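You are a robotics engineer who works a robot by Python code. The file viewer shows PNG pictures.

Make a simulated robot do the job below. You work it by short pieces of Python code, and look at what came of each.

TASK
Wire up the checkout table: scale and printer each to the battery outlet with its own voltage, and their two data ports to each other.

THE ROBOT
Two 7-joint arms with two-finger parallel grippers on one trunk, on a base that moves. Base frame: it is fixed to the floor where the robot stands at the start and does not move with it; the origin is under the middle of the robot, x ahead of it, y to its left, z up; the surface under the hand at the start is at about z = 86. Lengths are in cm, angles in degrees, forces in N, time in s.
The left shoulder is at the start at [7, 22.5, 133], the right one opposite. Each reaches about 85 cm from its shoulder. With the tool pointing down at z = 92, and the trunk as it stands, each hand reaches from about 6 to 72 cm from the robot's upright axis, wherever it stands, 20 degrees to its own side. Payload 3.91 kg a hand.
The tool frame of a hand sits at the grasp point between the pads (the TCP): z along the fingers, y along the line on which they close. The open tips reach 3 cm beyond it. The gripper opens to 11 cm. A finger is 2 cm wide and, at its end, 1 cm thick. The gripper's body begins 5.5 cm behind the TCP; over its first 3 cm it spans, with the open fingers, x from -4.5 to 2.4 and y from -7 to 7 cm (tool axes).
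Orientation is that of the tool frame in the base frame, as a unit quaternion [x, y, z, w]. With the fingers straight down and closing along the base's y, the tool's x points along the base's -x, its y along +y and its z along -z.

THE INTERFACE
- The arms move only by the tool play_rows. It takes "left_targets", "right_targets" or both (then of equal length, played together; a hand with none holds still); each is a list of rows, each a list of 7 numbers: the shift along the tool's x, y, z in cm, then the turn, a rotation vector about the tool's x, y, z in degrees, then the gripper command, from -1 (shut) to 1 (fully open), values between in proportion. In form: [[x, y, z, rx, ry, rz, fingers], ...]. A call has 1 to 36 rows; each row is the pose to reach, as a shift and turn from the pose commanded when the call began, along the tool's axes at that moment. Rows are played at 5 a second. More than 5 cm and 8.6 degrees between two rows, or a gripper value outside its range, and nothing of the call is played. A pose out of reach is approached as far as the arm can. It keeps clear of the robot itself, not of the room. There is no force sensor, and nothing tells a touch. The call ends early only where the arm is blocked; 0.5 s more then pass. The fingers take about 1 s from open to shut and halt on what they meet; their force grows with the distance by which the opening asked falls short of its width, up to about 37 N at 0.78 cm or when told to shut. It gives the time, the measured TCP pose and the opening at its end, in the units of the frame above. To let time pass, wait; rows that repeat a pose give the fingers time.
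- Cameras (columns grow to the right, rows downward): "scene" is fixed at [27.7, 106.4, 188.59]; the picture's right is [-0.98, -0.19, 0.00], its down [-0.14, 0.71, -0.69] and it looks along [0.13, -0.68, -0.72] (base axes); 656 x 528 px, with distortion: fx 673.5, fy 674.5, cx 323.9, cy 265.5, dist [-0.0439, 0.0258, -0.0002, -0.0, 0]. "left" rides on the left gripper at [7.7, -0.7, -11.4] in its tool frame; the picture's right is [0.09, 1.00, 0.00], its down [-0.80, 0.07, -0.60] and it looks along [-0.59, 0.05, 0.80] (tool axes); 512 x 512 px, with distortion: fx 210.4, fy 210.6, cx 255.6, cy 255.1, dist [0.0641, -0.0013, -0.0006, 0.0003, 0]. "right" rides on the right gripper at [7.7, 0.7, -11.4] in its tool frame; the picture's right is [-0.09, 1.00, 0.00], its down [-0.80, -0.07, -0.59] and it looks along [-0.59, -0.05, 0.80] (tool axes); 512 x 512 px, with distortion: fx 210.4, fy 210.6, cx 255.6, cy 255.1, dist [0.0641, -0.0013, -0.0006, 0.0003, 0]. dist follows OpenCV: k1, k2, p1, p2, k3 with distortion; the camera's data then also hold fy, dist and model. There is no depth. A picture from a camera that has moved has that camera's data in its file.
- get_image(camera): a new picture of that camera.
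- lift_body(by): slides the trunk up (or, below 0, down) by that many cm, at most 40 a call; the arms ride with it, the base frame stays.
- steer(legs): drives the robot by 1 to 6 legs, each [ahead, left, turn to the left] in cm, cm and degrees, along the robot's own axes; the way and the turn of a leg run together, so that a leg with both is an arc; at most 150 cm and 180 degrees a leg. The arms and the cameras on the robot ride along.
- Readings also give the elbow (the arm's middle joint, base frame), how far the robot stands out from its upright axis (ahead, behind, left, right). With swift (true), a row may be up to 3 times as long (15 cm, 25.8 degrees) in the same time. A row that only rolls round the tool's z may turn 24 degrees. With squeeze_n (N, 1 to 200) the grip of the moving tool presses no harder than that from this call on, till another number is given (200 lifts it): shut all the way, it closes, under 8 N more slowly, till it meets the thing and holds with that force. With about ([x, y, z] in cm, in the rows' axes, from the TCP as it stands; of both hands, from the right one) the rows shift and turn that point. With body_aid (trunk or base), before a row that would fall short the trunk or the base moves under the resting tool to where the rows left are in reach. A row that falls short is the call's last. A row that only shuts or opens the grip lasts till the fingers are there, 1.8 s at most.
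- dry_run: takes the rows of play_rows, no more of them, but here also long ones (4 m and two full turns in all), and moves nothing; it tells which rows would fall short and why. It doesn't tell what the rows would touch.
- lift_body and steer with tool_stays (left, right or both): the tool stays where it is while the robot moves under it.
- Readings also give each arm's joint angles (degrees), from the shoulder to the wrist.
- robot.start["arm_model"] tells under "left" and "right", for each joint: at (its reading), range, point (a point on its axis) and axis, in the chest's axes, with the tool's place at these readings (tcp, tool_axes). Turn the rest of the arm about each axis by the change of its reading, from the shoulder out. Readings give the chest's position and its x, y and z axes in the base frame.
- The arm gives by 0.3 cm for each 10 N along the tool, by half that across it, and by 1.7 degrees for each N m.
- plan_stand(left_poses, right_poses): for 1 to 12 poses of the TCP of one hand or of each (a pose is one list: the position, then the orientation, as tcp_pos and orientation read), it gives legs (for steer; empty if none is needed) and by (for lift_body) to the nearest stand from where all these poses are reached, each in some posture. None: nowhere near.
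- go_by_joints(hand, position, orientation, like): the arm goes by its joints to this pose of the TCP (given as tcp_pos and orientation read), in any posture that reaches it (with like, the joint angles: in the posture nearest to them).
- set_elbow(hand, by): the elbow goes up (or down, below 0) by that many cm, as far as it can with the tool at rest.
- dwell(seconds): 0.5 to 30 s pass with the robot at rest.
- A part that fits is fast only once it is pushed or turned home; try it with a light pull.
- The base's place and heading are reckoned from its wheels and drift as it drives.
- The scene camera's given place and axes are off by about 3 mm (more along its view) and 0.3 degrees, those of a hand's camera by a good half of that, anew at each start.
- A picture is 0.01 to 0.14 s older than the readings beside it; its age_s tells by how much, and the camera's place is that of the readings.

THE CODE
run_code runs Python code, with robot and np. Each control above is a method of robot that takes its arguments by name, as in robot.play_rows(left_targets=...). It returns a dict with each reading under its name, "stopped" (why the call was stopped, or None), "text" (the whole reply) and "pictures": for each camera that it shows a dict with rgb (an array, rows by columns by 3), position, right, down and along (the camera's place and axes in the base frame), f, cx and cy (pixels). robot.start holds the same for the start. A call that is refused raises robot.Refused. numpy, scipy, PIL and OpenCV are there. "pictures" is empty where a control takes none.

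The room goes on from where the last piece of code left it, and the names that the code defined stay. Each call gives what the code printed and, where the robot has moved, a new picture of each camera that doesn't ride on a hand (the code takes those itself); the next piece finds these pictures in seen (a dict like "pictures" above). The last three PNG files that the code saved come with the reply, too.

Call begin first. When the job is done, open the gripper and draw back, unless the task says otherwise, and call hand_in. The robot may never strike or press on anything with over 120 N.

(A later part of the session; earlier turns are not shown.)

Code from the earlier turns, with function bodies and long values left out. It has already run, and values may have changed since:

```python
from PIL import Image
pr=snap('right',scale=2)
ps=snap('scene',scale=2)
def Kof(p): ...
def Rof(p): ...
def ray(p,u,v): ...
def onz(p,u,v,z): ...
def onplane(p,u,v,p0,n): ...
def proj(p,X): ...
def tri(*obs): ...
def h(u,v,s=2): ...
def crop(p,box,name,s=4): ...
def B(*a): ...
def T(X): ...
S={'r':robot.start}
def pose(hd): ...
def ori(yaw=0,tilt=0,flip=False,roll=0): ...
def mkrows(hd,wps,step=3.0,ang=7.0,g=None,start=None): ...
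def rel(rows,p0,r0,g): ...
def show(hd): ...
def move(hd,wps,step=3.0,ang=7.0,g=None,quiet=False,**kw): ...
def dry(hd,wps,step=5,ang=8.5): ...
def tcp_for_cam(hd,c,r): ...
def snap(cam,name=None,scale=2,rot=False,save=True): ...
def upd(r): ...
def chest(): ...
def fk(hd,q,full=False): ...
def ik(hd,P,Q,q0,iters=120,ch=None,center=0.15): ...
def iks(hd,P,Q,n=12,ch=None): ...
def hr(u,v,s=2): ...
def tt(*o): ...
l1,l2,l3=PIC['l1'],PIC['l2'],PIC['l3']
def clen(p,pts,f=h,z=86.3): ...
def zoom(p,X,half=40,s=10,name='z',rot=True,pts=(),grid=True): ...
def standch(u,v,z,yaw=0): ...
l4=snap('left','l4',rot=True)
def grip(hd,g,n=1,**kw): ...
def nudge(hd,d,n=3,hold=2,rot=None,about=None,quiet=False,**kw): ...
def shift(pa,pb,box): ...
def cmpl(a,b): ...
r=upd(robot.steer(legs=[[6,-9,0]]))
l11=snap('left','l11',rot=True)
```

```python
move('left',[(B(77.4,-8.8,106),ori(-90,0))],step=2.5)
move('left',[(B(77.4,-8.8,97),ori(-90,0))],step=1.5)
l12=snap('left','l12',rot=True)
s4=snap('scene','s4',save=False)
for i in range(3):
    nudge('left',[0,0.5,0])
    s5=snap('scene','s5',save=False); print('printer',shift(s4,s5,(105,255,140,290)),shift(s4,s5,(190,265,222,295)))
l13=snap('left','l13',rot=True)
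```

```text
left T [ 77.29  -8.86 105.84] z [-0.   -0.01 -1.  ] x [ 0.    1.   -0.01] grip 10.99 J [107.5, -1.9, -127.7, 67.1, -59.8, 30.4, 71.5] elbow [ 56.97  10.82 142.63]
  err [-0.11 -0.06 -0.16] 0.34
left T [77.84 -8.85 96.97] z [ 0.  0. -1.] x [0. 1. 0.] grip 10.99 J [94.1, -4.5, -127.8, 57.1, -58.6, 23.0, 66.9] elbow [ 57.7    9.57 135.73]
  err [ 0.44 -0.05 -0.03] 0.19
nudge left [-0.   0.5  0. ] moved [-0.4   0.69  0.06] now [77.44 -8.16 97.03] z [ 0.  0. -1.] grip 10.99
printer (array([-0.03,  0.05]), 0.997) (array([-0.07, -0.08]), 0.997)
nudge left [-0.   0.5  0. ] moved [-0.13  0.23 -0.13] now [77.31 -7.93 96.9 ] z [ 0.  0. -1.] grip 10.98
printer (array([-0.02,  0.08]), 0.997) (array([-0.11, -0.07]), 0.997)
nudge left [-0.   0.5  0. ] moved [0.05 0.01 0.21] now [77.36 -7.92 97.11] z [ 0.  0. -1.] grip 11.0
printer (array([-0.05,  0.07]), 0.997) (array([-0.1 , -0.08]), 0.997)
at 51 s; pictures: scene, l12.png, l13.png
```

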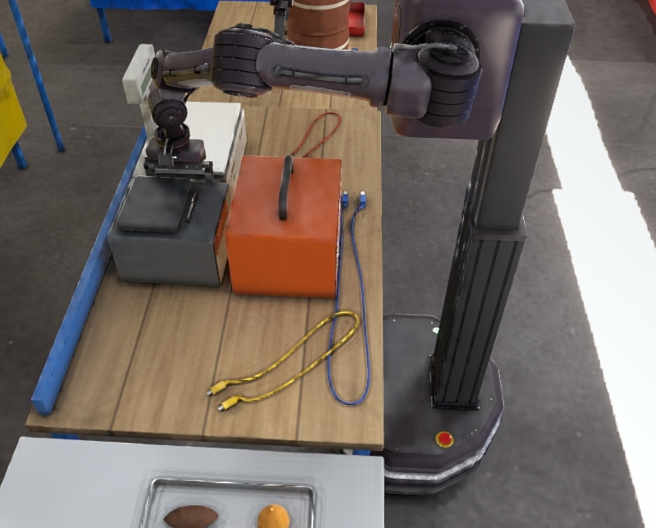

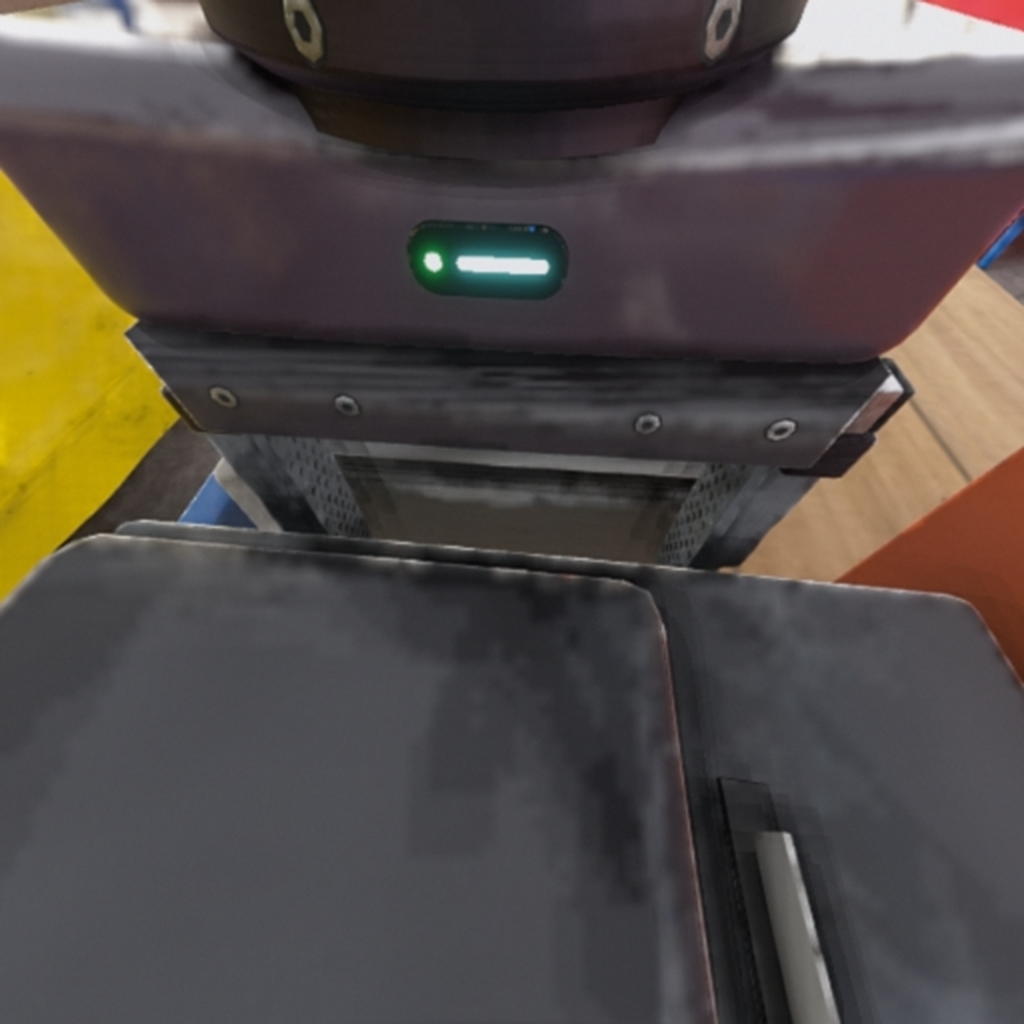

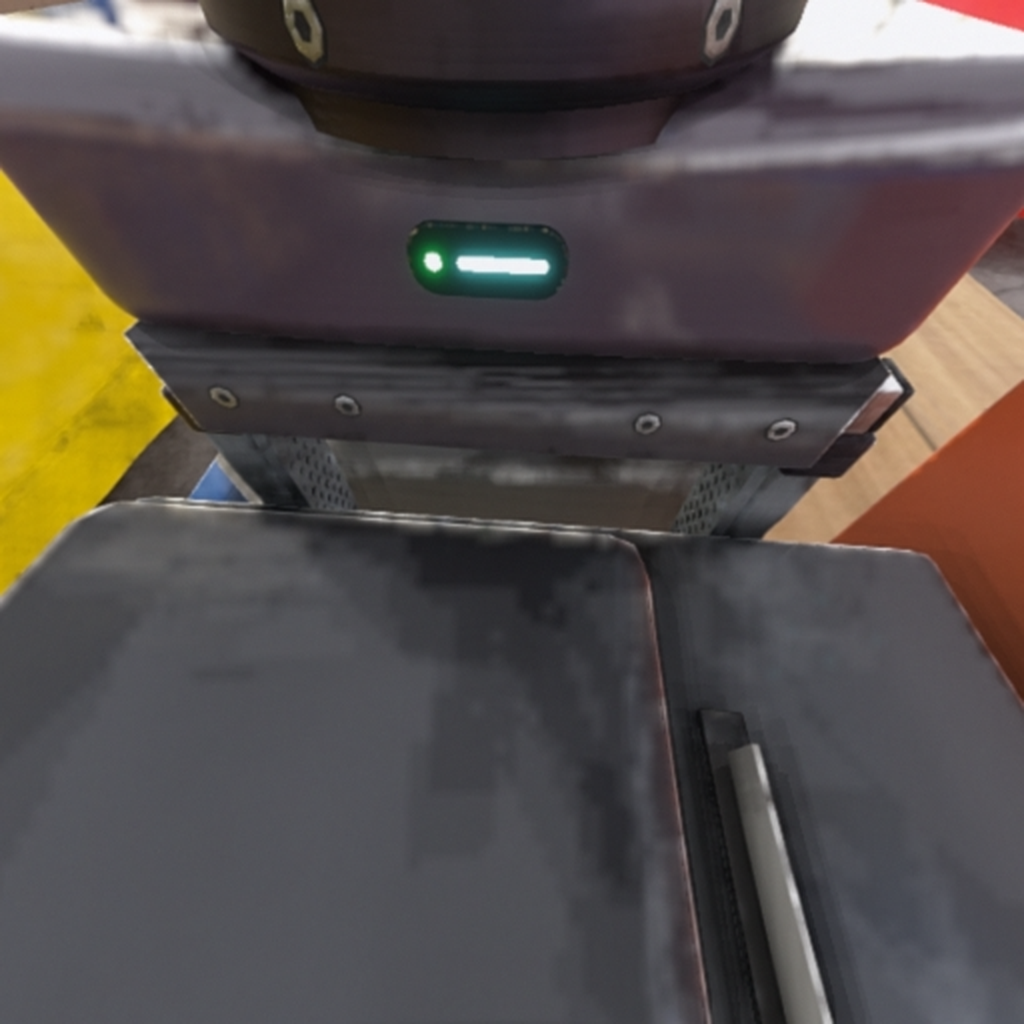

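```python
nudge('left',[0,-1.4,0])
nudge('left',[0,0,17],n=8)
move('left',[(B(62,14,122),ori(-70,0))])
im=Image.fromarray(l2['rgb']).rotate(180).crop((165,370,395,450)).resize((1380,720),Image.BICUBIC)
a=np.array(im).astype(float); a=np.clip((a-a[250:450,300:900].mean((0,1)))*5+128,0,255); Image.fromarray(a.astype(np.uint8)).save('z1.png')
for st in [(21,-9,135),(12,-9,135),(12,0,135),(6,0,130)]:
    print(st)
    for P in (B(54,-14,93),B(54,12,93)):
        print('   ',T(P),iks('right',P,ori(90,55,True),n=6,ch=standch(*st))[:2])
```

```text
nudge left [ 0.  -1.4  0. ] moved [ 0.   -0.6  -0.11] now [77.37 -8.51 97.  ] z [ 0.  0. -1.] grip 11.01
nudge left [ 0.  0. 17.] moved [-0.06 -0.17 17.04] now [ 77.3   -8.69 114.04] z [ 0.  0. -1.] grip 11.01
left T [ 61.96  13.82 122.  ] z [-0.  0. -1.] x [-0.35  0.94  0.  ] grip 11.01 J [143.5, 48.9, -127.4, 120.1, -79.1, 31.1, 83.1] elbow [ 41.55  34.95 151.24]
  err [-0.04 -0.18  0.  ] 0.22
(21, -9, 135)
    [ 54. -14.  93.] [(array([  50.,   59.,  -97.,  111.,  -21.,   11., -144.]), 28, 2, array([ 41., -56., 124.]))]
    [54. 12. 93.] [(array([  53.,   14., -101.,   90.,  -17.,   -8., -128.]), 37, 3, array([ 51., -37., 117.])), (array([ -8., -21., -18.,  84., -57., -52., 158.]), 2, 1, array([ 25., -20., 107.]))]
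(12, -9, 135)
    [ 54. -14.  93.] [(array([  57.,   50.,  -95.,   95.,  -26.,   20., -141.]), 31, 2, array([ 36., -53., 123.]))]
    [54. 12. 93.] [(array([  60.,    9., -101.,   74.,  -19.,    6., -125.]), 32, 3, array([ 44., -34., 120.]))]
(12, 0, 135)
    [ 54. -14.  93.] [(array([  61.,   59., -101.,   94.,  -25.,   31., -145.]), 27, 1, array([ 33., -47., 127.]))]
    [54. 12. 93.] [(array([  59.,   24.,  -99.,   86.,  -21.,    8., -130.]), 42, 1, array([ 42., -33., 120.]))]
(6, 0, 130)
    [ 54. -14.  93.] [(array([  71.,   56., -102.,   89.,  -30.,   36., -140.]), 32, 2, array([ 30., -46., 124.]))]
    [54. 12. 93.] [(array([  68.,   22.,  -99.,   81.,  -24.,   15., -124.]), 45, 1, array([ 39., -32., 119.]))]
at 58 s; pictures: scene, z1.png
```

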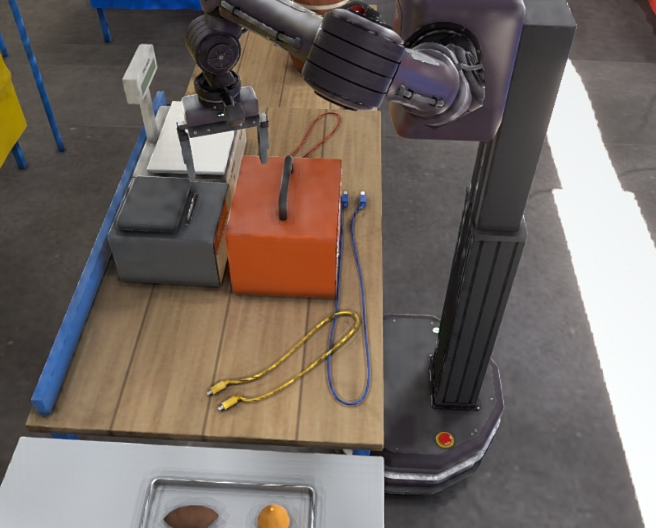

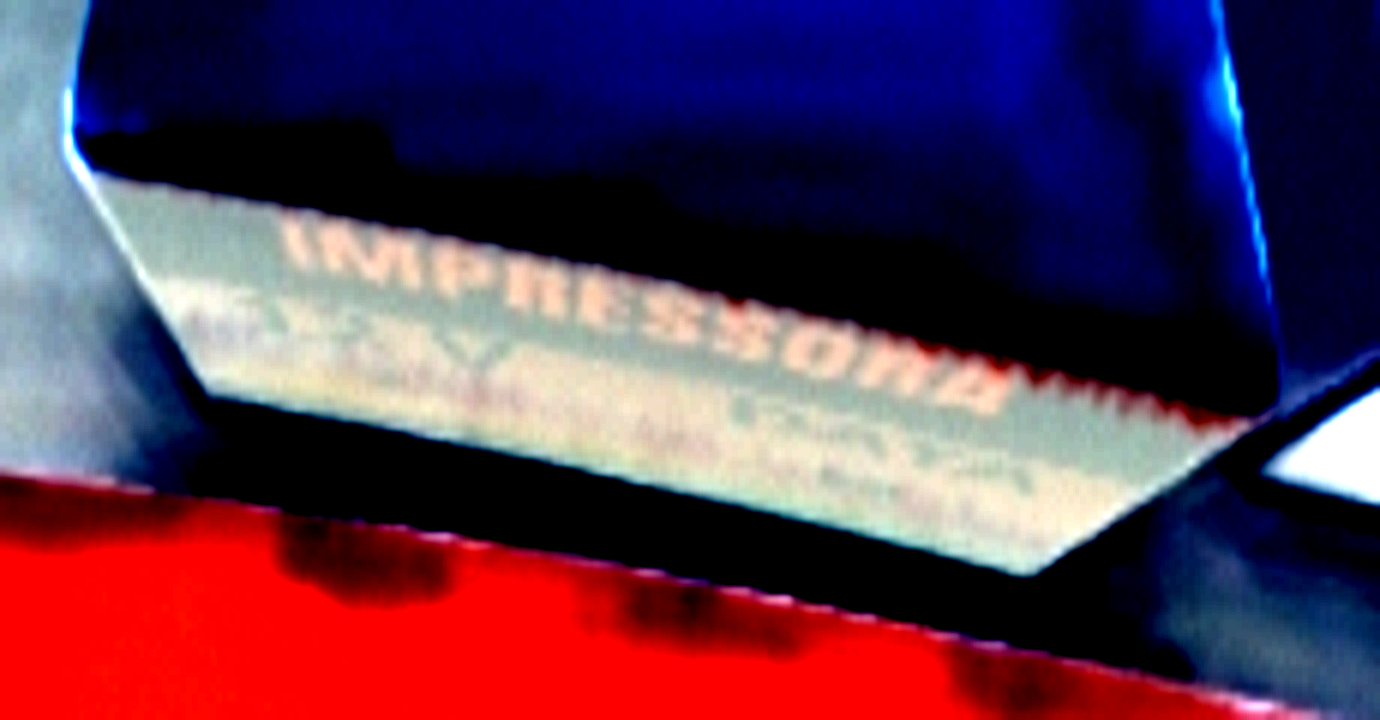

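```python
print('filter base',T(onz(ps,318,66,86)),T(onz(pr,*h(172,490),86)))
r=upd(robot.steer(legs=[[-10,7,0]])); print(r['stopped'],S['r']['robot x, y, heading'],T(chest()[0]))
show('left');show('right')
P=B(48,-30,118); Q=ori(90,55,True)
print(iks('right',P,Q,n=8))
```

```text
filter base [ 53.18 -77.14  86.  ] [ 51.01 -82.14  86.  ]
None [10.85, -0.95, 7.5] [ 11.1   -1.96 135.03]
left T [ 51.93  20.95 121.93] z [-0. -0. -1.] x [-0.35  0.94 -0.  ] grip 11.01 J [143.4, 49.0, -127.4, 120.0, -79.1, 31.0, 83.0] elbow [ 31.55  41.82 150.95]
right T [ 47.95 -31.67 119.09] z [ 0.09 -0.   -1.  ] x [-1.   -0.   -0.09] grip 11.01 J [-13.9, 119.3, 26.0, 131.9, -73.8, 22.9, 146.5] elbow [ 23.25 -50.17 149.71]
[(array([ -30.,   83.,   35.,  113.,  -73.,   48., -150.]), 11, 2, array([ 18., -54., 132.])), (array([146.,  25., 141., 113.,  71.,  49., -90.]), 6, 1, array([ 34., -38., 156.]))]
at 60 s; pictures: scene
```

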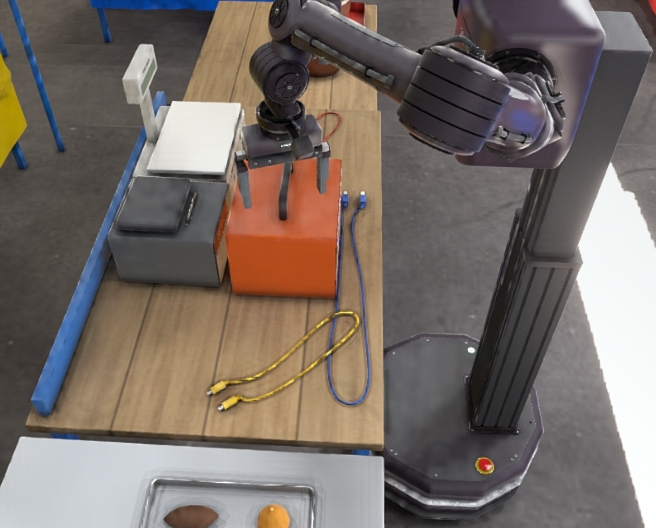

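```python
def goj(hd,P,Q,like):
    r=upd(robot.go_by_joints(hand=hd,position=[float(x) for x in P],orientation=[float(x) for x in Q.as_quat()],like=[float(x) for x in like]))
    if r['stopped']: print('STOPPED',r['stopped'])
    show(hd); return r
P=B(52,-26,110); Q=ori(90,55,True)
q,e,m=ik('right',P,Q,[61,59,-101,94,-25,31,-145]); print(q,e,m)
P2=B(50,30,112); Q2=ori(0,40,True)
print(iks('left',P2,Q2,n=10))
c,cr=chest()
for t in np.linspace(0,1,9):
    qq=np.array(S['r']['right_joint angles'])*(1-t)+q*t; a,b,pts,_=fk('right',qq,True); print(T(c+cr.apply(a)),T(c+cr.apply(pts[3])))
```

```text
[  69.8    82.59  -82.83  107.8   -51.16   42.81 -146.03] 2.4868995751603507e-14 25.96710228775339
[]
[ 47.5 -31.7 119.3] [ 22.99 -50.14 149.69]
[ 47.66 -33.66 118.78] [ 20.27 -51.48 147.91]
[ 47.88 -34.69 117.84] [ 18.27 -52.59 145.56]
[ 48.27 -34.78 116.59] [ 17.13 -53.45 142.89]
[ 48.87 -33.98 115.18] [ 16.88 -54.04 140.14]
[ 49.65 -32.44 113.75] [ 17.49 -54.37 137.6 ]
[ 50.5  -30.38 112.4 ] [ 18.86 -54.45 135.49]
[ 51.3  -28.11 111.16] [ 20.81 -54.29 134.02]
[ 52. -26. 110.] [ 23.14 -53.91 133.34]
at 60 s; pictures: none, as the robot has not moved
```

```python
move('left',[(B(58,36,124),ori(-45,0))])
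goj('right',P,Q,q)
move('right',[(B(54.1,-18,96),Q)],g=0.8)
r2=snap('right','r2')
for n,uv in dict().items(): pass
```

```text
left T [ 58.08  36.1  124.04] z [ 0. -0. -1.] x [-0.71  0.71 -0.  ] grip 11.01 J [149.3, 52.4, -144.7, 95.9, -84.5, 31.3, 73.4] elbow [ 29.11  43.68 150.73]
  err [0.08 0.1  0.04] 0.19
right T [ 52.09 -26.01 109.98] z [-0.    0.82 -0.58] x [0.   0.58 0.82] grip 11.01 J [58.5, 83.0, -71.1, 108.9, -52.5, 41.7, -146.7] elbow [ 22.92 -54.05 132.93]
right T [ 54.   -18.01  95.95] z [ 0.    0.82 -0.57] x [0.   0.57 0.82] grip 9.88 J [47.9, 63.0, -78.0, 95.5, -40.2, 29.6, -151.8] elbow [ 29.67 -50.48 125.31]
  err [-0.1  -0.01 -0.05] 0.15
at 69 s; pictures: scene, r2.png
```

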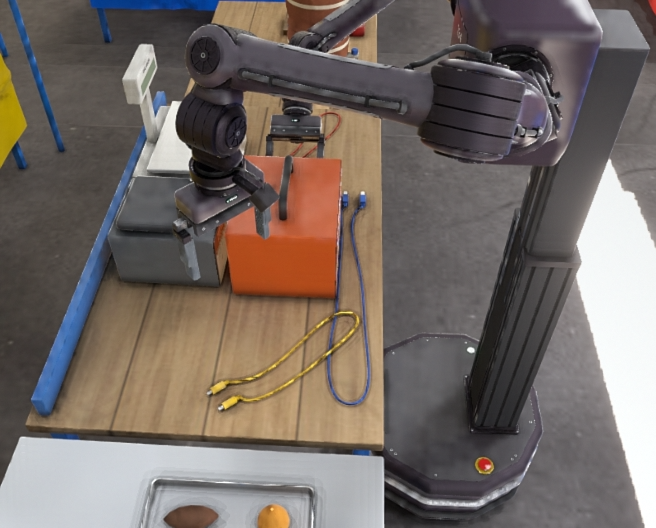

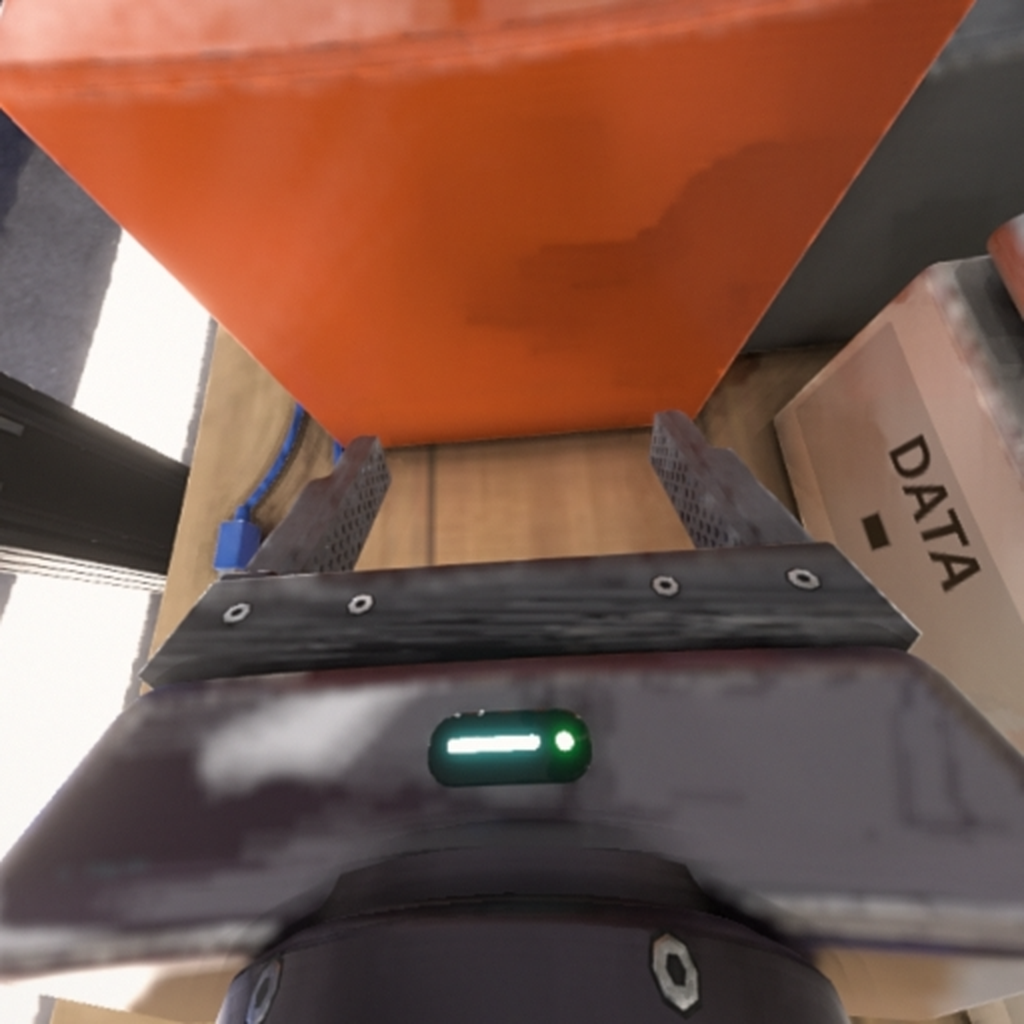

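```python
print(T(onz(r2,*h(400,446),86)),T(onz(r2,*h(640,428),86)))
move('right',[(B(54.1,-14.4,92.5),Q)],step=1.5)
s6=snap('scene','s6',save=False); ra=snap('right','ra',save=False)
tot=0; v0=T(pose('right')[0])[1]
for i in range(8):
    nudge('right',[0,0.35,0],n=2); tot+=0.35
    s7=snap('scene','s7',save=False); sh=shift(s6,s7,(300,270,345,305)); print('  ',round(tot,2),'lag',round(v0+tot-T(pose('right')[0])[1],2),sh)
    if sh is None or abs(sh[0]).max()>0.6 or v0+tot-T(pose('right')[0])[1]>1.75: break
rb=snap('right','rb')
```

```text
[ 46.78 -10.56  86.  ] [ 61.25 -10.68  86.  ]
right T [ 54.17 -14.36  92.61] z [ 0.    0.82 -0.57] x [0.   0.57 0.82] grip 9.88 J [45.7, 56.1, -79.5, 91.3, -37.3, 26.1, -152.4] elbow [ 31.24 -48.3  122.92]
  err [0.07 0.04 0.11] 0.15
nudge right [-0.    0.35  0.  ] moved [ 0.03  0.39 -0.05] now [ 54.2  -13.97  92.56] z [ 0.    0.82 -0.57] grip 9.88
   0.35 lag -0.04 (array([ 0.01, -0.04]), 0.999)
nudge right [-0.    0.35  0.  ] moved [ 0.01  0.15 -0.1 ] now [ 54.21 -13.82  92.46] z [ 0.    0.82 -0.57] grip 9.88
   0.7 lag 0.16 (array([ 0.02, -0.04]), 0.999)
nudge right [-0.    0.35  0.  ] moved [0.01 0.01 0.02] now [ 54.22 -13.81  92.48] z [ 0.    0.82 -0.58] grip 9.88
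   1.05 lag 0.5 (array([-0.02, -0.08]), 0.999)
nudge right [-0.    0.35  0.  ] moved [0. 0. 0.] now [ 54.22 -13.81  92.48] z [ 0.    0.82 -0.58] grip 9.88
   1.4 lag 0.85 (array([-0.03, -0.08]), 0.999)
nudge right [-0.    0.35  0.  ] moved [0.   0.   0.01] now [ 54.22 -13.81  92.49] z [ 0.    0.82 -0.58] grip 9.88
   1.75 lag 1.2 (array([-0.02, -0.08]), 0.999)
nudge right [-0.    0.35  0.  ] moved [0.   0.01 0.01] now [ 54.23 -13.8   92.5 ] z [ 0.    0.81 -0.58] grip 9.88
   2.1 lag 1.54 (array([-0.02, -0.11]), 0.999)
nudge right [-0.    0.35  0.  ] moved [0.   0.   0.01] now [ 54.23 -13.8   92.51] z [-0.    0.81 -0.58] grip 9.88
   2.45 lag 1.89 (array([ 0.01, -0.1 ]), 0.999)
at 77 s; pictures: scene, rb.png
```

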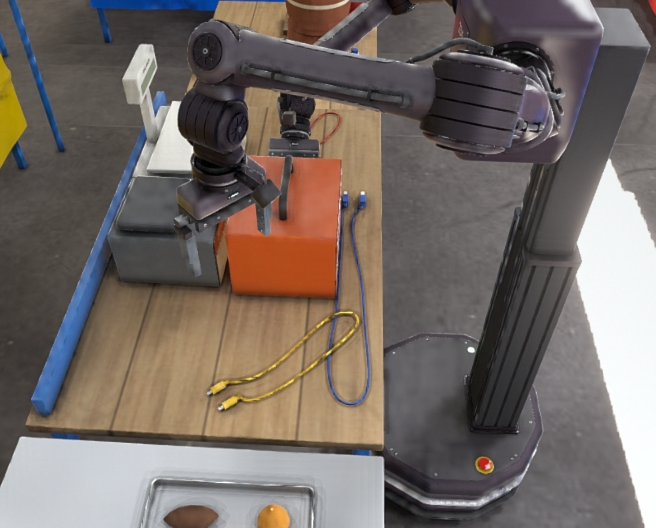

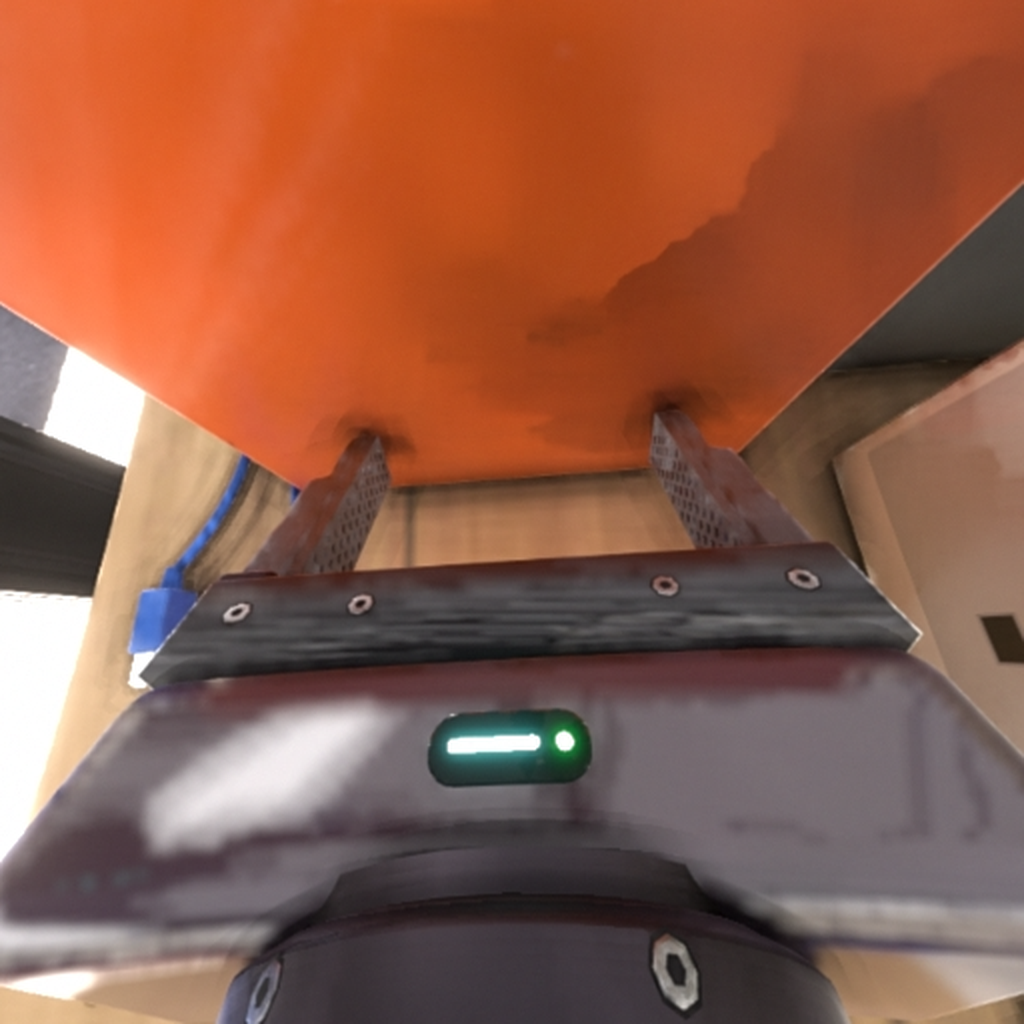

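```python
print(S['r']['text']); ld=dict(S['r'])
nudge('right',[0,-3.5,0],n=4)
print(S['r']['text'])
s8=snap('scene','s8',save=False)
print('base',shift(s6,s8,(440,440,520,490)),'loaded',shift(s6,s7,(440,440,520,490)),'chest loaded',shift(s6,s7,(540,100,620,200)))
```

```text
taken
nudge right [ 0.  -3.5  0. ] moved [-0.22 -1.66 -0.06] now [ 54.   -15.46  92.45] z [-0.    0.82 -0.58] grip 9.88
t: 78.6
left_tcp_pos: [52.73, 43.44, 124.01]
left_orientation: [0.323, 0.946, 0.0, 0.001]
left_grip_width: 11.01
left_joint angles: [149.2, 52.8, -144.8, 96.4, -84.1, 30.8, 73.8]
left_elbow: [23.11, 47.03, 151.27]
right_tcp_pos: [55.58, -8.13, 92.45]
right_orientation: [0.585, 0.668, 0.303, -0.347]
right_grip_width: 9.88
right_joint angles: [45.8, 57.1, -79.6, 91.0, -37.7, 27.3, -153.2]
right_elbow: [37.23, -44.08, 123.01]
right joints allow a turn about the tool's z of: [350.0, -20.0]
trunk travel left (down, up): [-84.9, 9.1]
robot x, y, heading: [10.87, -0.96, 7.5]
stands out: [52.8, 26.5, 53.7, 53.6]
chest position: [11.64, -0.5, 135.44]
chest axes: [[0.9913, 0.1319, -0.0037], [-0.1319, 0.9913, -0.0004], [0.0036, 0.0009, 1.0]]
base (array([ 0.01, -0.04]), 0.997) loaded (array([ 0.06, -0.37]), 0.969) chest loaded (array([ 0.51, -3.12]), 0.985)
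at 79 s; pictures: scene
```

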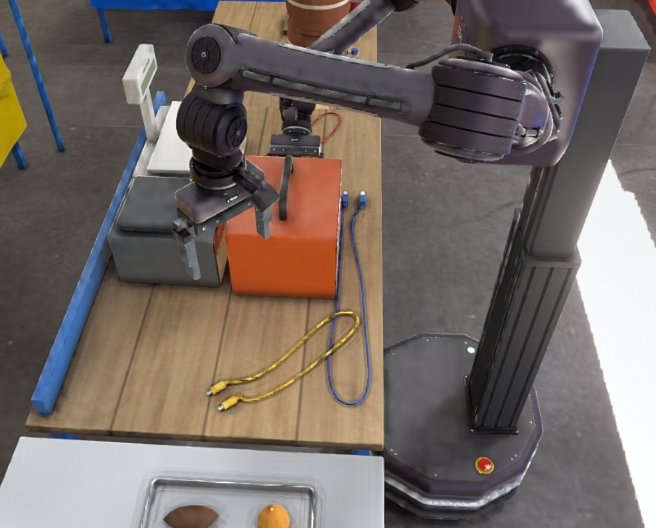

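```python
for k in ['right_tcp_pos','right_orientation','right_joint angles','left_tcp_pos','chest position','chest axes','robot x, y, heading']: print(k,ld[k],S['r'][k])
# stiffness shape under joint-level compliance
c,cr=chest()
for hd,q,d in [('right',S['r']['right_joint angles'],[0,1,0]),('left',[94.1,-4.5,-127.8,57.1,-58.6,23.0,66.9],[0,1,0]),('left',[108.1,9.2,-124.0,108.4,-55.3,8.1,96.3],[1,0,0]),('left',[108.1,9.2,-124.0,108.4,-55.3,8.1,96.3],[0,0,1])]:
    p,Rq,pts,axs=fk(hd,q,True); Jv=np.cross(axs,p-pts); print(hd,d,'lever arms cm',Jv@np.array(d))
```

```text
right_tcp_pos [55.58, -6.46, 92.51] [55.58, -8.13, 92.45]
right_orientation [0.585, 0.671, 0.3, -0.343] [0.585, 0.668, 0.303, -0.347]
right_joint angles [46.4, 54.6, -79.5, 91.7, -38.0, 23.7, -151.5] [45.8, 57.1, -79.6, 91.0, -37.7, 27.3, -153.2]
left_tcp_pos [52.66, 43.04, 124.19] [52.73, 43.44, 124.01]
chest position [11.34, -1.33, 135.44] [11.64, -0.5, 135.44]
chest axes [[0.9914, 0.1312, -0.002], [-0.1312, 0.9913, 0.0051], [0.0027, -0.0048, 1.0]] [[0.9913, 0.1319, -0.0037], [-0.1319, 0.9913, -0.0004], [0.0036, 0.0009, 1.0]]
robot x, y, heading [10.87, -0.98, 7.4] [10.87, -0.96, 7.5]
right [0, 1, 0] lever arms cm [  0.01 -55.48   3.11  35.99   6.29   9.71   0.  ]
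left [0, 1, 0] lever arms cm [  0.02  46.42 -41.12 -11.22 -22.98  -7.48   0.01]
left [1, 0, 0] lever arms cm [ 33.85  19.73  -1.03 -42.79  -2.84 -18.89  -0.01]
left [0, 0, 1] lever arms cm [31.43  6.52 24.52 -5.7   0.06  0.02 -0.  ]
at 79 s; pictures: none, as the robot has not moved
```

```python
move('right',[(B(52,-22,98),Q),(B(50,-32,114),Q)])
move('left',[(B(54,22,122),ori(-70,0))],g=1.0)
r=upd(robot.steer(legs=[[10,-7,0]])); print(r['stopped'],S['r']['robot x, y, heading'],T(chest()[0]))
show('right')
move('left',[(B(76,-11,113),ori(-90,0))])
l14=snap('left','l14',rot=True)
```

```text
right T [ 49.84 -32.21 114.05] z [ 0.    0.82 -0.58] x [0.   0.58 0.82] grip 9.88 J [58.7, 91.4, -65.6, 107.6, -61.9, 50.6, -154.0] elbow [ 19.31 -54.34 135.41]
  err [-0.16 -0.21  0.05] 0.21
left T [ 54.14  21.84 122.16] z [ 0.  0. -1.] x [-0.35  0.94  0.  ] grip 11.01 J [145.4, 46.3, -133.3, 116.1, -75.3, 31.8, 80.3] elbow [ 31.49  41.01 152.55]
  err [ 0.14 -0.16  0.16] 0.36
None [22.38, -5.73, 7.4] [ 21.68  -9.28 135.36]
right T [ 60.25 -39.21 114.11] z [-0.    0.82 -0.57] x [0.   0.57 0.82] grip 9.88 J [58.7, 91.5, -65.5, 107.7, -61.8, 50.6, -153.8] elbow [ 29.37 -61.68 135.77]
left T [ 75.97 -10.91 112.87] z [ 0. -0. -1.] x [-0.  1. -0.] grip 11.01 J [116.8, -3.0, -126.5, 71.7, -61.1, 36.6, 75.9] elbow [ 55.6   10.47 147.87]
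  err [-0.03  0.09 -0.13] 0.24
at 88 s; pictures: scene, l14.png
```

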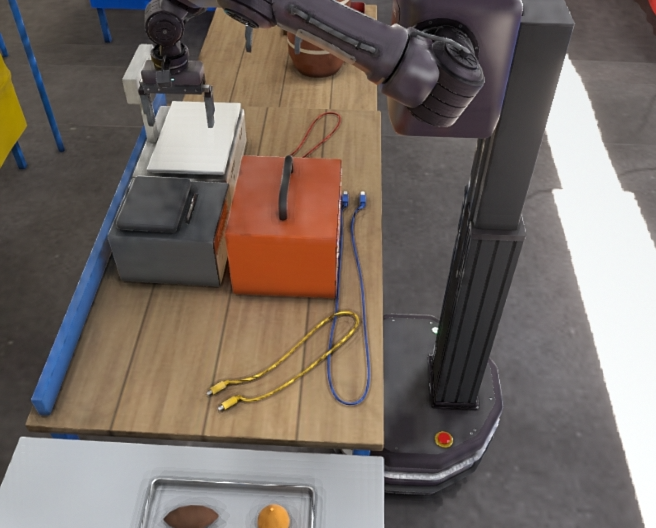

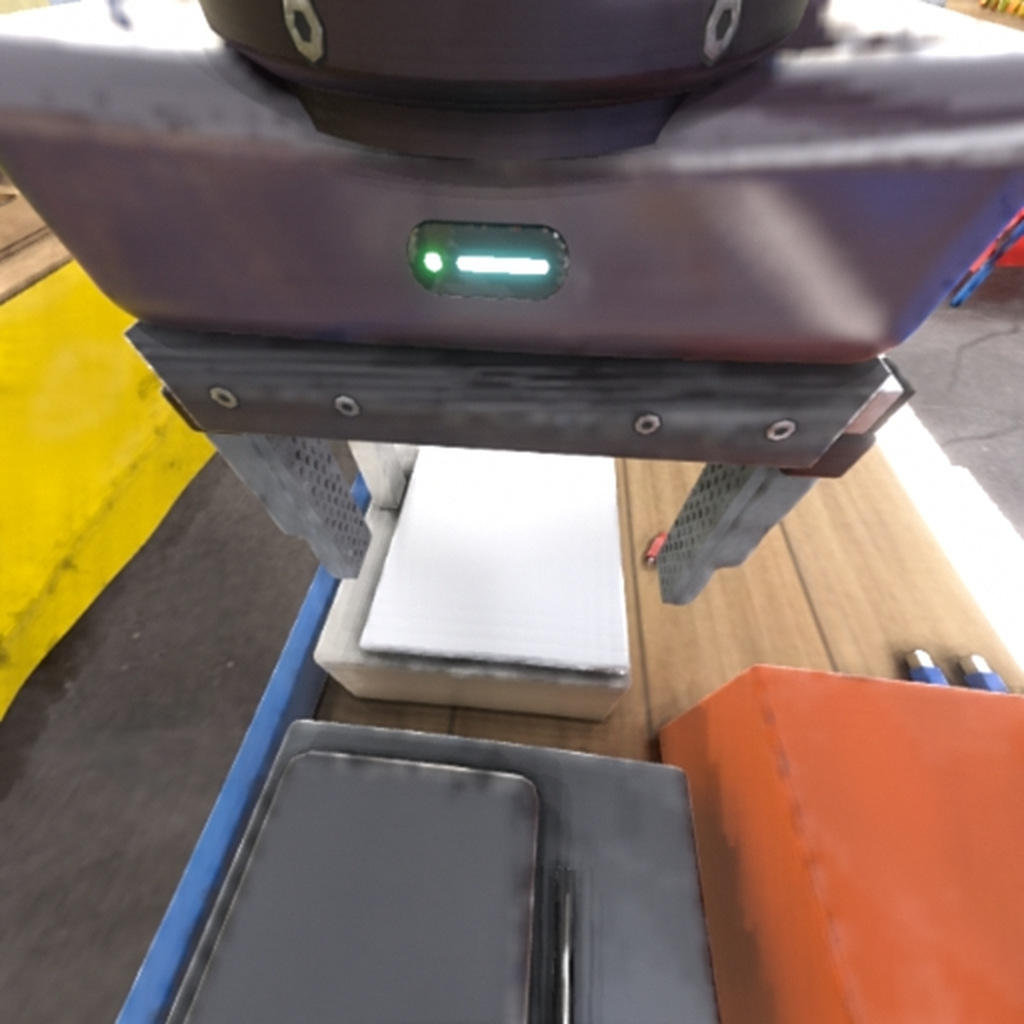

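```python
a=T(onz(l14,*hr(292,720),99.1)); b=T(onz(l14,*hr(684,768),99.1)); s=T(onz(l14,*hr(604,721),86)); print(a,b,s)
vf=(a[1]+b[1])/2; uc=(a[0]+b[0])/2
move('left',[(B(uc,vf-1.9,106),ori(-90,0))],step=2.5)
move('left',[(B(uc,vf-1.9,97),ori(-90,0))],step=1.5)
s6=snap('scene','s6',save=False)
tot=0; v0=T(pose('left')[0])[1]
for i in range(8):
    d=0.9 if i==0 else 0.3
    nudge('left',[0,d,0],n=2); tot+=d
    s7=snap('scene','s7',save=False); sh=shift(s6,s7,(105,255,140,290)); lag=v0+tot-T(pose('left')[0])[1]
    print('  ',round(tot,2),'lag',round(lag,2),sh,shift(s6,s7,(190,265,222,295)),S['r']['chest axes'][2])
    if sh is None or abs(sh[0]).max()>0.6 or lag>1.4: break
```

```text
[87.54 -7.08 99.1 ] [67.04 -6.81 99.1 ] [ 68.59 -11.17  86.  ]
left T [ 77.28  -8.72 106.12] z [-0.  0. -1.] x [0. 1. 0.] grip 11.01 J [108.8, -2.2, -129.7, 68.4, -57.7, 31.6, 73.2] elbow [ 57.11  10.86 143.52]
  err [-0.01  0.12  0.12] 0.16
left T [77.29 -8.88 96.99] z [-0.  0. -1.] x [0. 1. 0.] grip 11.01 J [94.3, -3.9, -128.3, 59.0, -57.5, 22.5, 68.1] elbow [ 58.02   9.72 136.45]
  err [-0.   -0.03 -0.01] 0.16
nudge left [0.  0.9 0. ] moved [-0.01  0.94  0.08] now [77.28 -7.94 97.07] z [-0.  0. -1.] grip 11.0
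   0.9 lag -0.04 (array([-0.01,  0.09]), 0.997) (array([-0.08, -0.08]), 0.997) [0.0043, -0.0018, 1.0]
nudge left [-0.   0.3  0. ] moved [-0.01 -0.01  0.02] now [77.27 -7.95 97.09] z [-0.  0. -1.] grip 11.01
   1.2 lag 0.27 (array([-0.02,  0.11]), 0.997) (array([-0.12, -0.07]), 0.997) [0.0045, -0.0025, 1.0]
nudge left [-0.   0.3  0. ] moved [-0.03  0.03 -0.15] now [77.24 -7.91 96.94] z [-0. -0. -1.] grip 11.01
   1.5 lag 0.54 (array([-0.03,  0.12]), 0.997) (array([-0.11, -0.09]), 0.997) [0.0049, -0.0033, 1.0]
nudge left [-0.   0.3  0. ] moved [0.01 0.1  0.25] now [77.26 -7.81 97.19] z [-0. -0. -1.] grip 11.01
   1.8 lag 0.74 (array([-0.1 ,  0.48]), 0.994) (array([-0.11,  0.16]), 0.994) [0.005, -0.0039, 1.0]
nudge left [-0.   0.3  0. ] moved [-0.02  0.56 -0.13] now [77.24 -7.26 97.06] z [-0.  0. -1.] grip 11.01
   2.1 lag 0.48 (array([-0.85,  2.26]), 0.97) (array([-0.22,  1.46]), 0.988) [0.0045, -0.0037, 1.0]
at 97 s; pictures: scene
```

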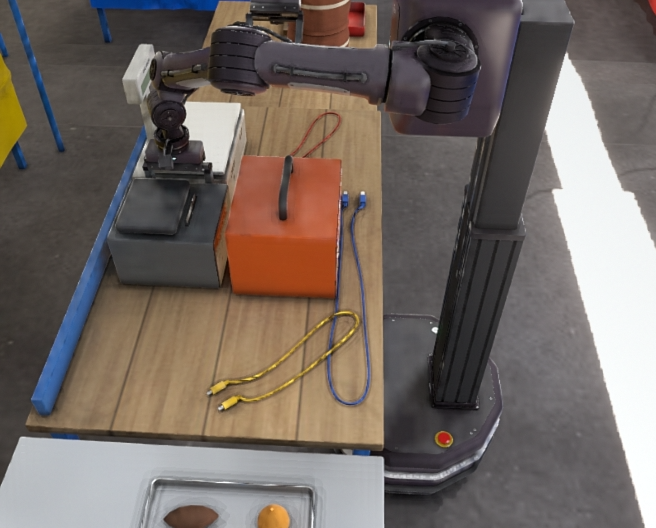

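```python
nudge('left',[0,10,0],n=20)
```

```text
nudge left [-0. 10.  0.] moved [-0.11  9.85  0.16] now [77.13  2.6  97.22] z [-0.  0. -1.] grip 11.01
at 101 s; pictures: scene
```

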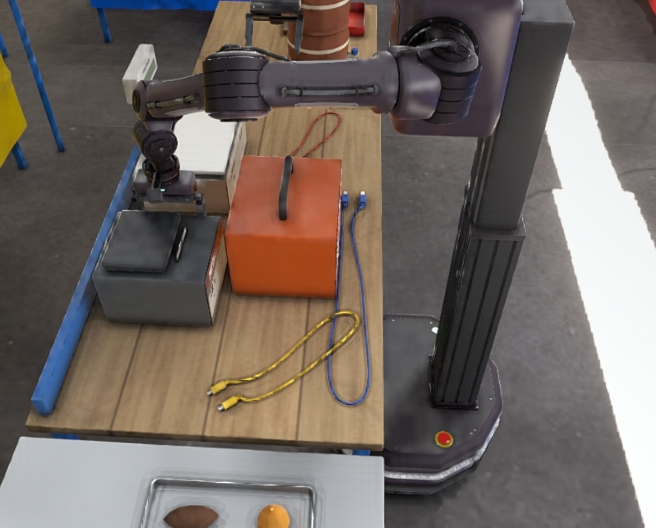

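```python
nudge('left',[1.5,14.5,0],n=28)
nudge('left',[0,-1.8,0],n=2)
nudge('left',[0,0,15],n=6)
move('left',[(B(58,26,113),ori(0,20))])
l15=snap('left','l15',rot=True)
```

```text
nudge left [ 1.5 14.5  0. ] moved [ 1.61 14.51  0.16] now [78.74 17.1  97.38] z [ 0. -0. -1.] grip 11.0
nudge left [-0.  -1.8  0. ] moved [-0.13 -1.13 -0.37] now [78.61 15.97 97.01] z [-0.  0. -1.] grip 11.01
nudge left [ 0.  0. 15.] moved [-0.   -0.17 14.92] now [ 78.6   15.8  111.93] z [ 0.  0. -1.] grip 11.01
left T [ 57.71  26.32 112.97] z [ 0.34 -0.   -0.94] x [-0.94 -0.01 -0.34] grip 11.01 J [118.1, 99.2, -108.9, 136.5, -83.2, -8.9, 127.3] elbow [ 25.96  43.15 133.41]
  err [-0.29  0.32 -0.03] 0.34
at 114 s; pictures: scene, l15.png
```

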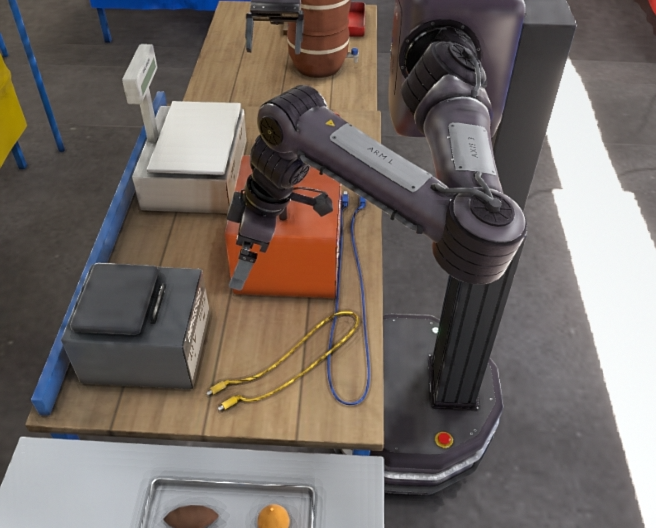

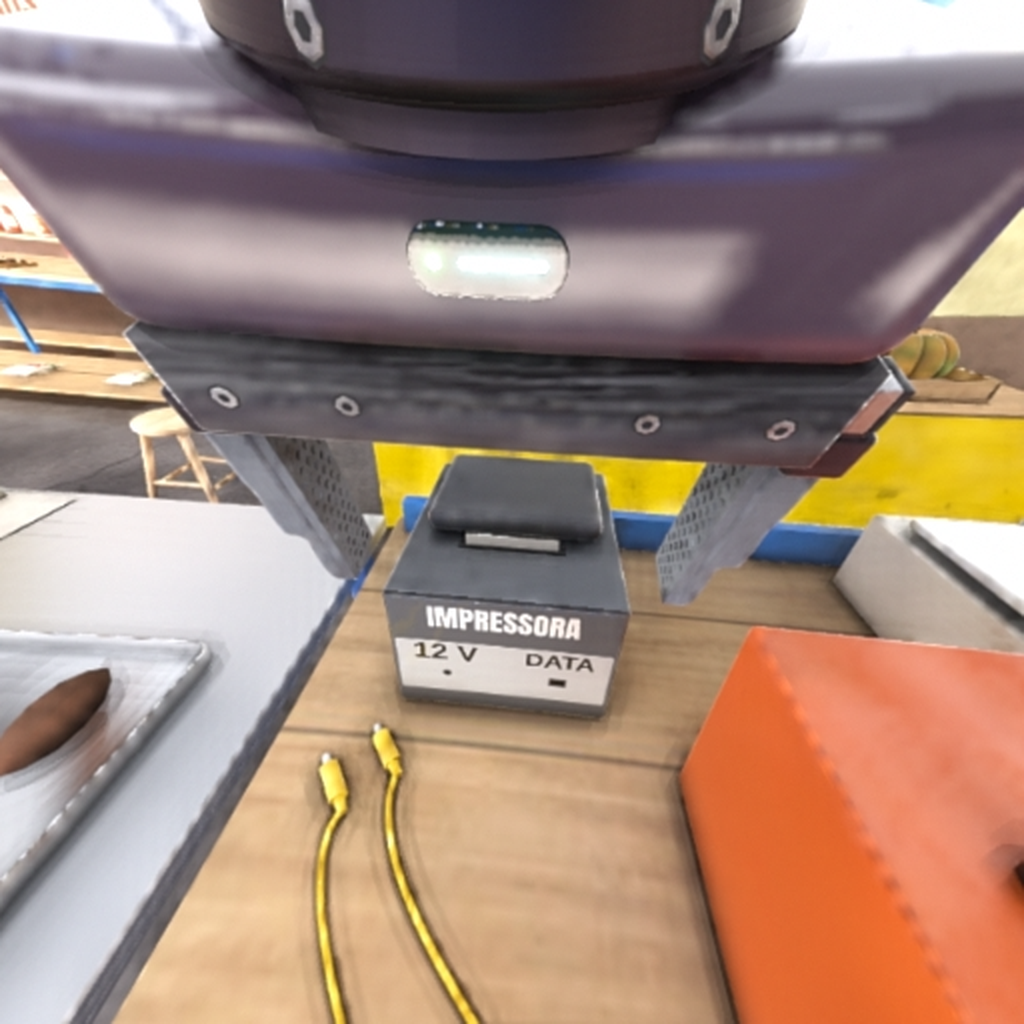

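```python
a=T(onz(l15,*hr(404,700),86)); b=T(onz(l15,*hr(602,718),86)); print('bottom',a,b)
uf=(a[0]+b[0])/2
print('12V',T(onplane(l15,*hr(447,672),B(uf,0,0),B(1,0,0))),'DATA',T(onplane(l15,*hr(557,683),B(uf,0,0),B(1,0,0))))
for n,uv in dict(y1tip=(377,727),y1rear=(392,764),y2tip=(326,757),y2rear=(339,800)).items(): print(n,T(onz(l15,*hr(*uv),86.6)))
print('tray corner',tt((l15,*hr(207,645)),(l4,*hr(182,732)),(ps,*h(305,960))))
print('fruit',tt((l15,*hr(108,672)),(l4,*hr(73,775)),(ps,*h(329,1038))))
print('nb table corner',T(onz(ps,*h(766,914),86)),T(onz(ps,*h(42,876),86)))
def chain(hd,q,ch=None):
    c,cr=ch or chest(); P,Qm,pts,_=fk(hd,q,True); return T(c+cr.apply(pts))
def boxdist(X,lo,hi): return np.linalg.norm(np.maximum(0,np.maximum(np.array(lo)-X,X-np.array(hi))),axis=-1)
def armclear(hd,q,ch=None):
    C=chain(hd,q,ch); X=np.vstack([np.linspace(C[i],C[i+1],12) for i in (1,3,4,5) if i!=1]+[np.linspace(C[1],C[3],12)])
    return round(min(boxdist(X,[43.5,-10.7,0],[64.5,13,103]).min(),boxdist(X,[53,-7,0],[55,9,107]).min()),1)
for st in [(0,35,135),(0,42,132),(5,42,130),(5,48,130)]:
    ch=standch(*st); print(st)
    q=[50,20,-100,80,-20,10,-60]
    for P,Q in [(B(62,35,89),ori(35,45,True)),(B(62,31,92.6),ori(0,45,True)),(B(62,22,92.6),ori(0,45,True)),(B(50,25,89),ori(0,45,True))]:
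        q,e,m=ik('right',P,Q,q,ch=ch); print('   R',T(P),q.round(0),round(e,2),round(m),chain('right',q,ch)[3].round(0),armclear('right',q,ch))
    Q=ori(-72,45); P=tcp_for_cam('left',B(58,59,98),Q)
    print('   L',T(P),iks('left',P,Q,n=6,ch=ch)[:2])
```

```text
bottom [68.27 35.81 86.  ] [68.47 18.41 86.  ]
12V [68.37 31.8  90.3 ] DATA [68.37 22.67 90.27]
y1tip [65.42 37.09 86.6 ]
y1rear [62.8  34.95 86.6 ]
y2tip [62.88 40.08 86.6 ]
y2rear [60.22 37.85 86.6 ]
tray corner (array([71.25, 54.38, 87.77]), array([0.4 , 0.32, 0.41]))
fruit (array([68.  , 60.56, 87.83]), array([0.23, 0.14, 0.36]))
nb table corner [34.81 47.22 86.  ] [96.44 47.31 86.  ]
(0, 35, 135)
   R [62. 35. 89.] [  55.   22.  -88.   67.  -17.  -20. -105.] 0.0 45 [ 30.   3. 119.] 8.2
   R [62.  31.  92.6] [ 51.  22. -80.  76. -16. -54. -85.] 0.0 45 [ 29.   3. 117.] 10.7
   R [62.  22.  92.6] [ 48.  35. -77.  83. -16. -48. -88.] 0.0 58 [ 26.  -3. 118.] 7.4
   R [50. 25. 89.] [ 40.  39. -89.  99.   8. -59. -98.] 0.0 45 [ 22.  -5. 116.] 11.8
   L [62.84 46.37 95.38] [(array([ 64.,  32., -82.,  56., -45.,  21.,  40.]), 39, 0, array([ 31.,  72., 124.]))]
(0, 42, 132)
   R [62. 35. 89.] [  56.   34.  -85.   77.  -20.  -18. -106.] 0.0 57 [ 28.   4. 118.] 8.3
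   R [62.  31.  92.6] [ 51.  34. -76.  86. -23. -52. -84.] 0.0 57 [ 27.   4. 116.] 11.0
   R [62.  22.  92.6] [ 48.  46. -72.  90. -22. -44. -87.] 0.0 54 [ 24.  -1. 118.] 7.9
   R [50. 25. 89.] [ 36.  52. -80. 107.   1. -55. -97.] 0.0 37 [ 19.  -3. 116.] 12.2
   L [62.84 46.37 95.38] [(array([ 66.,  27., -81.,  61., -45.,  14.,  47.]), 39, 0, array([ 32.,  77., 121.])), (array([ 90., -19., 137.,  52.,  67., -14., 157.]), 4, 1, array([ 35.,  56., 131.]))]
(5, 42, 130)
   R [62. 35. 89.] [  53.   41.  -83.   92.  -21.  -25. -105.] 0.0 52 [ 31.   1. 116.] 6.9
   R [62.  31.  92.6] [ 48.  40. -74.  99. -25. -59. -80.] 0.0 45 [ 30.   2. 114.] 9.3
   R [62.  22.  92.6] [ 44.  53. -70. 103. -23. -49. -84.] 0.0 41 [ 26.  -3. 116.] 7.6
   R [50. 25. 89.] [  33.   58.  -83.  118.   11.  -59. -103.] 0.0 26 [ 21.  -5. 116.] 12.1
   L [62.84 46.37 95.38] [(array([ 64.,  37., -79.,  79., -44.,   7.,  53.]), 40, 0, array([ 34.,  81., 119.])), (array([101., -23., 147.,  74.,  67., -14., 145.]), 0, 3, array([ 39.,  54., 134.]))]
(5, 48, 130)
   R [62. 35. 89.] [  51.   49.  -82.   93.  -20.  -19. -107.] 0.0 51 [ 28.   4. 117.] 8.1
   R [62.  31.  92.6] [ 45.  49. -71. 102. -24. -53. -83.] 0.0 42 [ 27.   4. 116.] 10.9
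   R [62.  22.  92.6] [ 41.  60. -67. 103. -22. -42. -87.] 0.0 41 [ 23.   0. 118.] 8.1
   R [50. 25. 89.] [  26.   67.  -74.  119.    6.  -50. -101.] 0.0 25 [ 18.  -1. 118.] 12.4
   L [62.84 46.37 95.38] [(array([ 64.,  29., -79.,  77., -44.,   3.,  56.]), 40, 0, array([ 36.,  83., 118.]))]
at 114 s; pictures: none, as the robot has not moved
```

```python
r=upd(robot.steer(legs=[[-20,0,0]])); print(r['stopped'],S['r']['robot x, y, heading'],T(chest()[0]))
Q=ori(70,35); P=B(32,48,116)
dry('left',[(P,Q)])
print(iks('left',P,Q,n=6))
Q=ori(0,20); P=B(32,50,122)
move('left',[(P,Q)])
l16=snap('left','l16',rot=True)
```

```text
None [2.13, -9.31, 7.2] [  0.92  -9.18 135.39]
every row is in reach
[(array([ 155.,  138., -146.,  127.,   61., -112.,    1.]), 1, 3, array([  0.,  34., 115.]))]
left T [ 32.09  49.64 121.9 ] z [ 0.34 -0.   -0.94] x [-0.94  0.   -0.34] grip 11.01 J [61.2, 122.5, -55.9, 105.5, -73.8, 20.3, 83.8] elbow [ -4.12  39.89 143.55]
  err [ 0.09 -0.36 -0.1 ] 0.21
at 119 s; pictures: scene, l16.png
```

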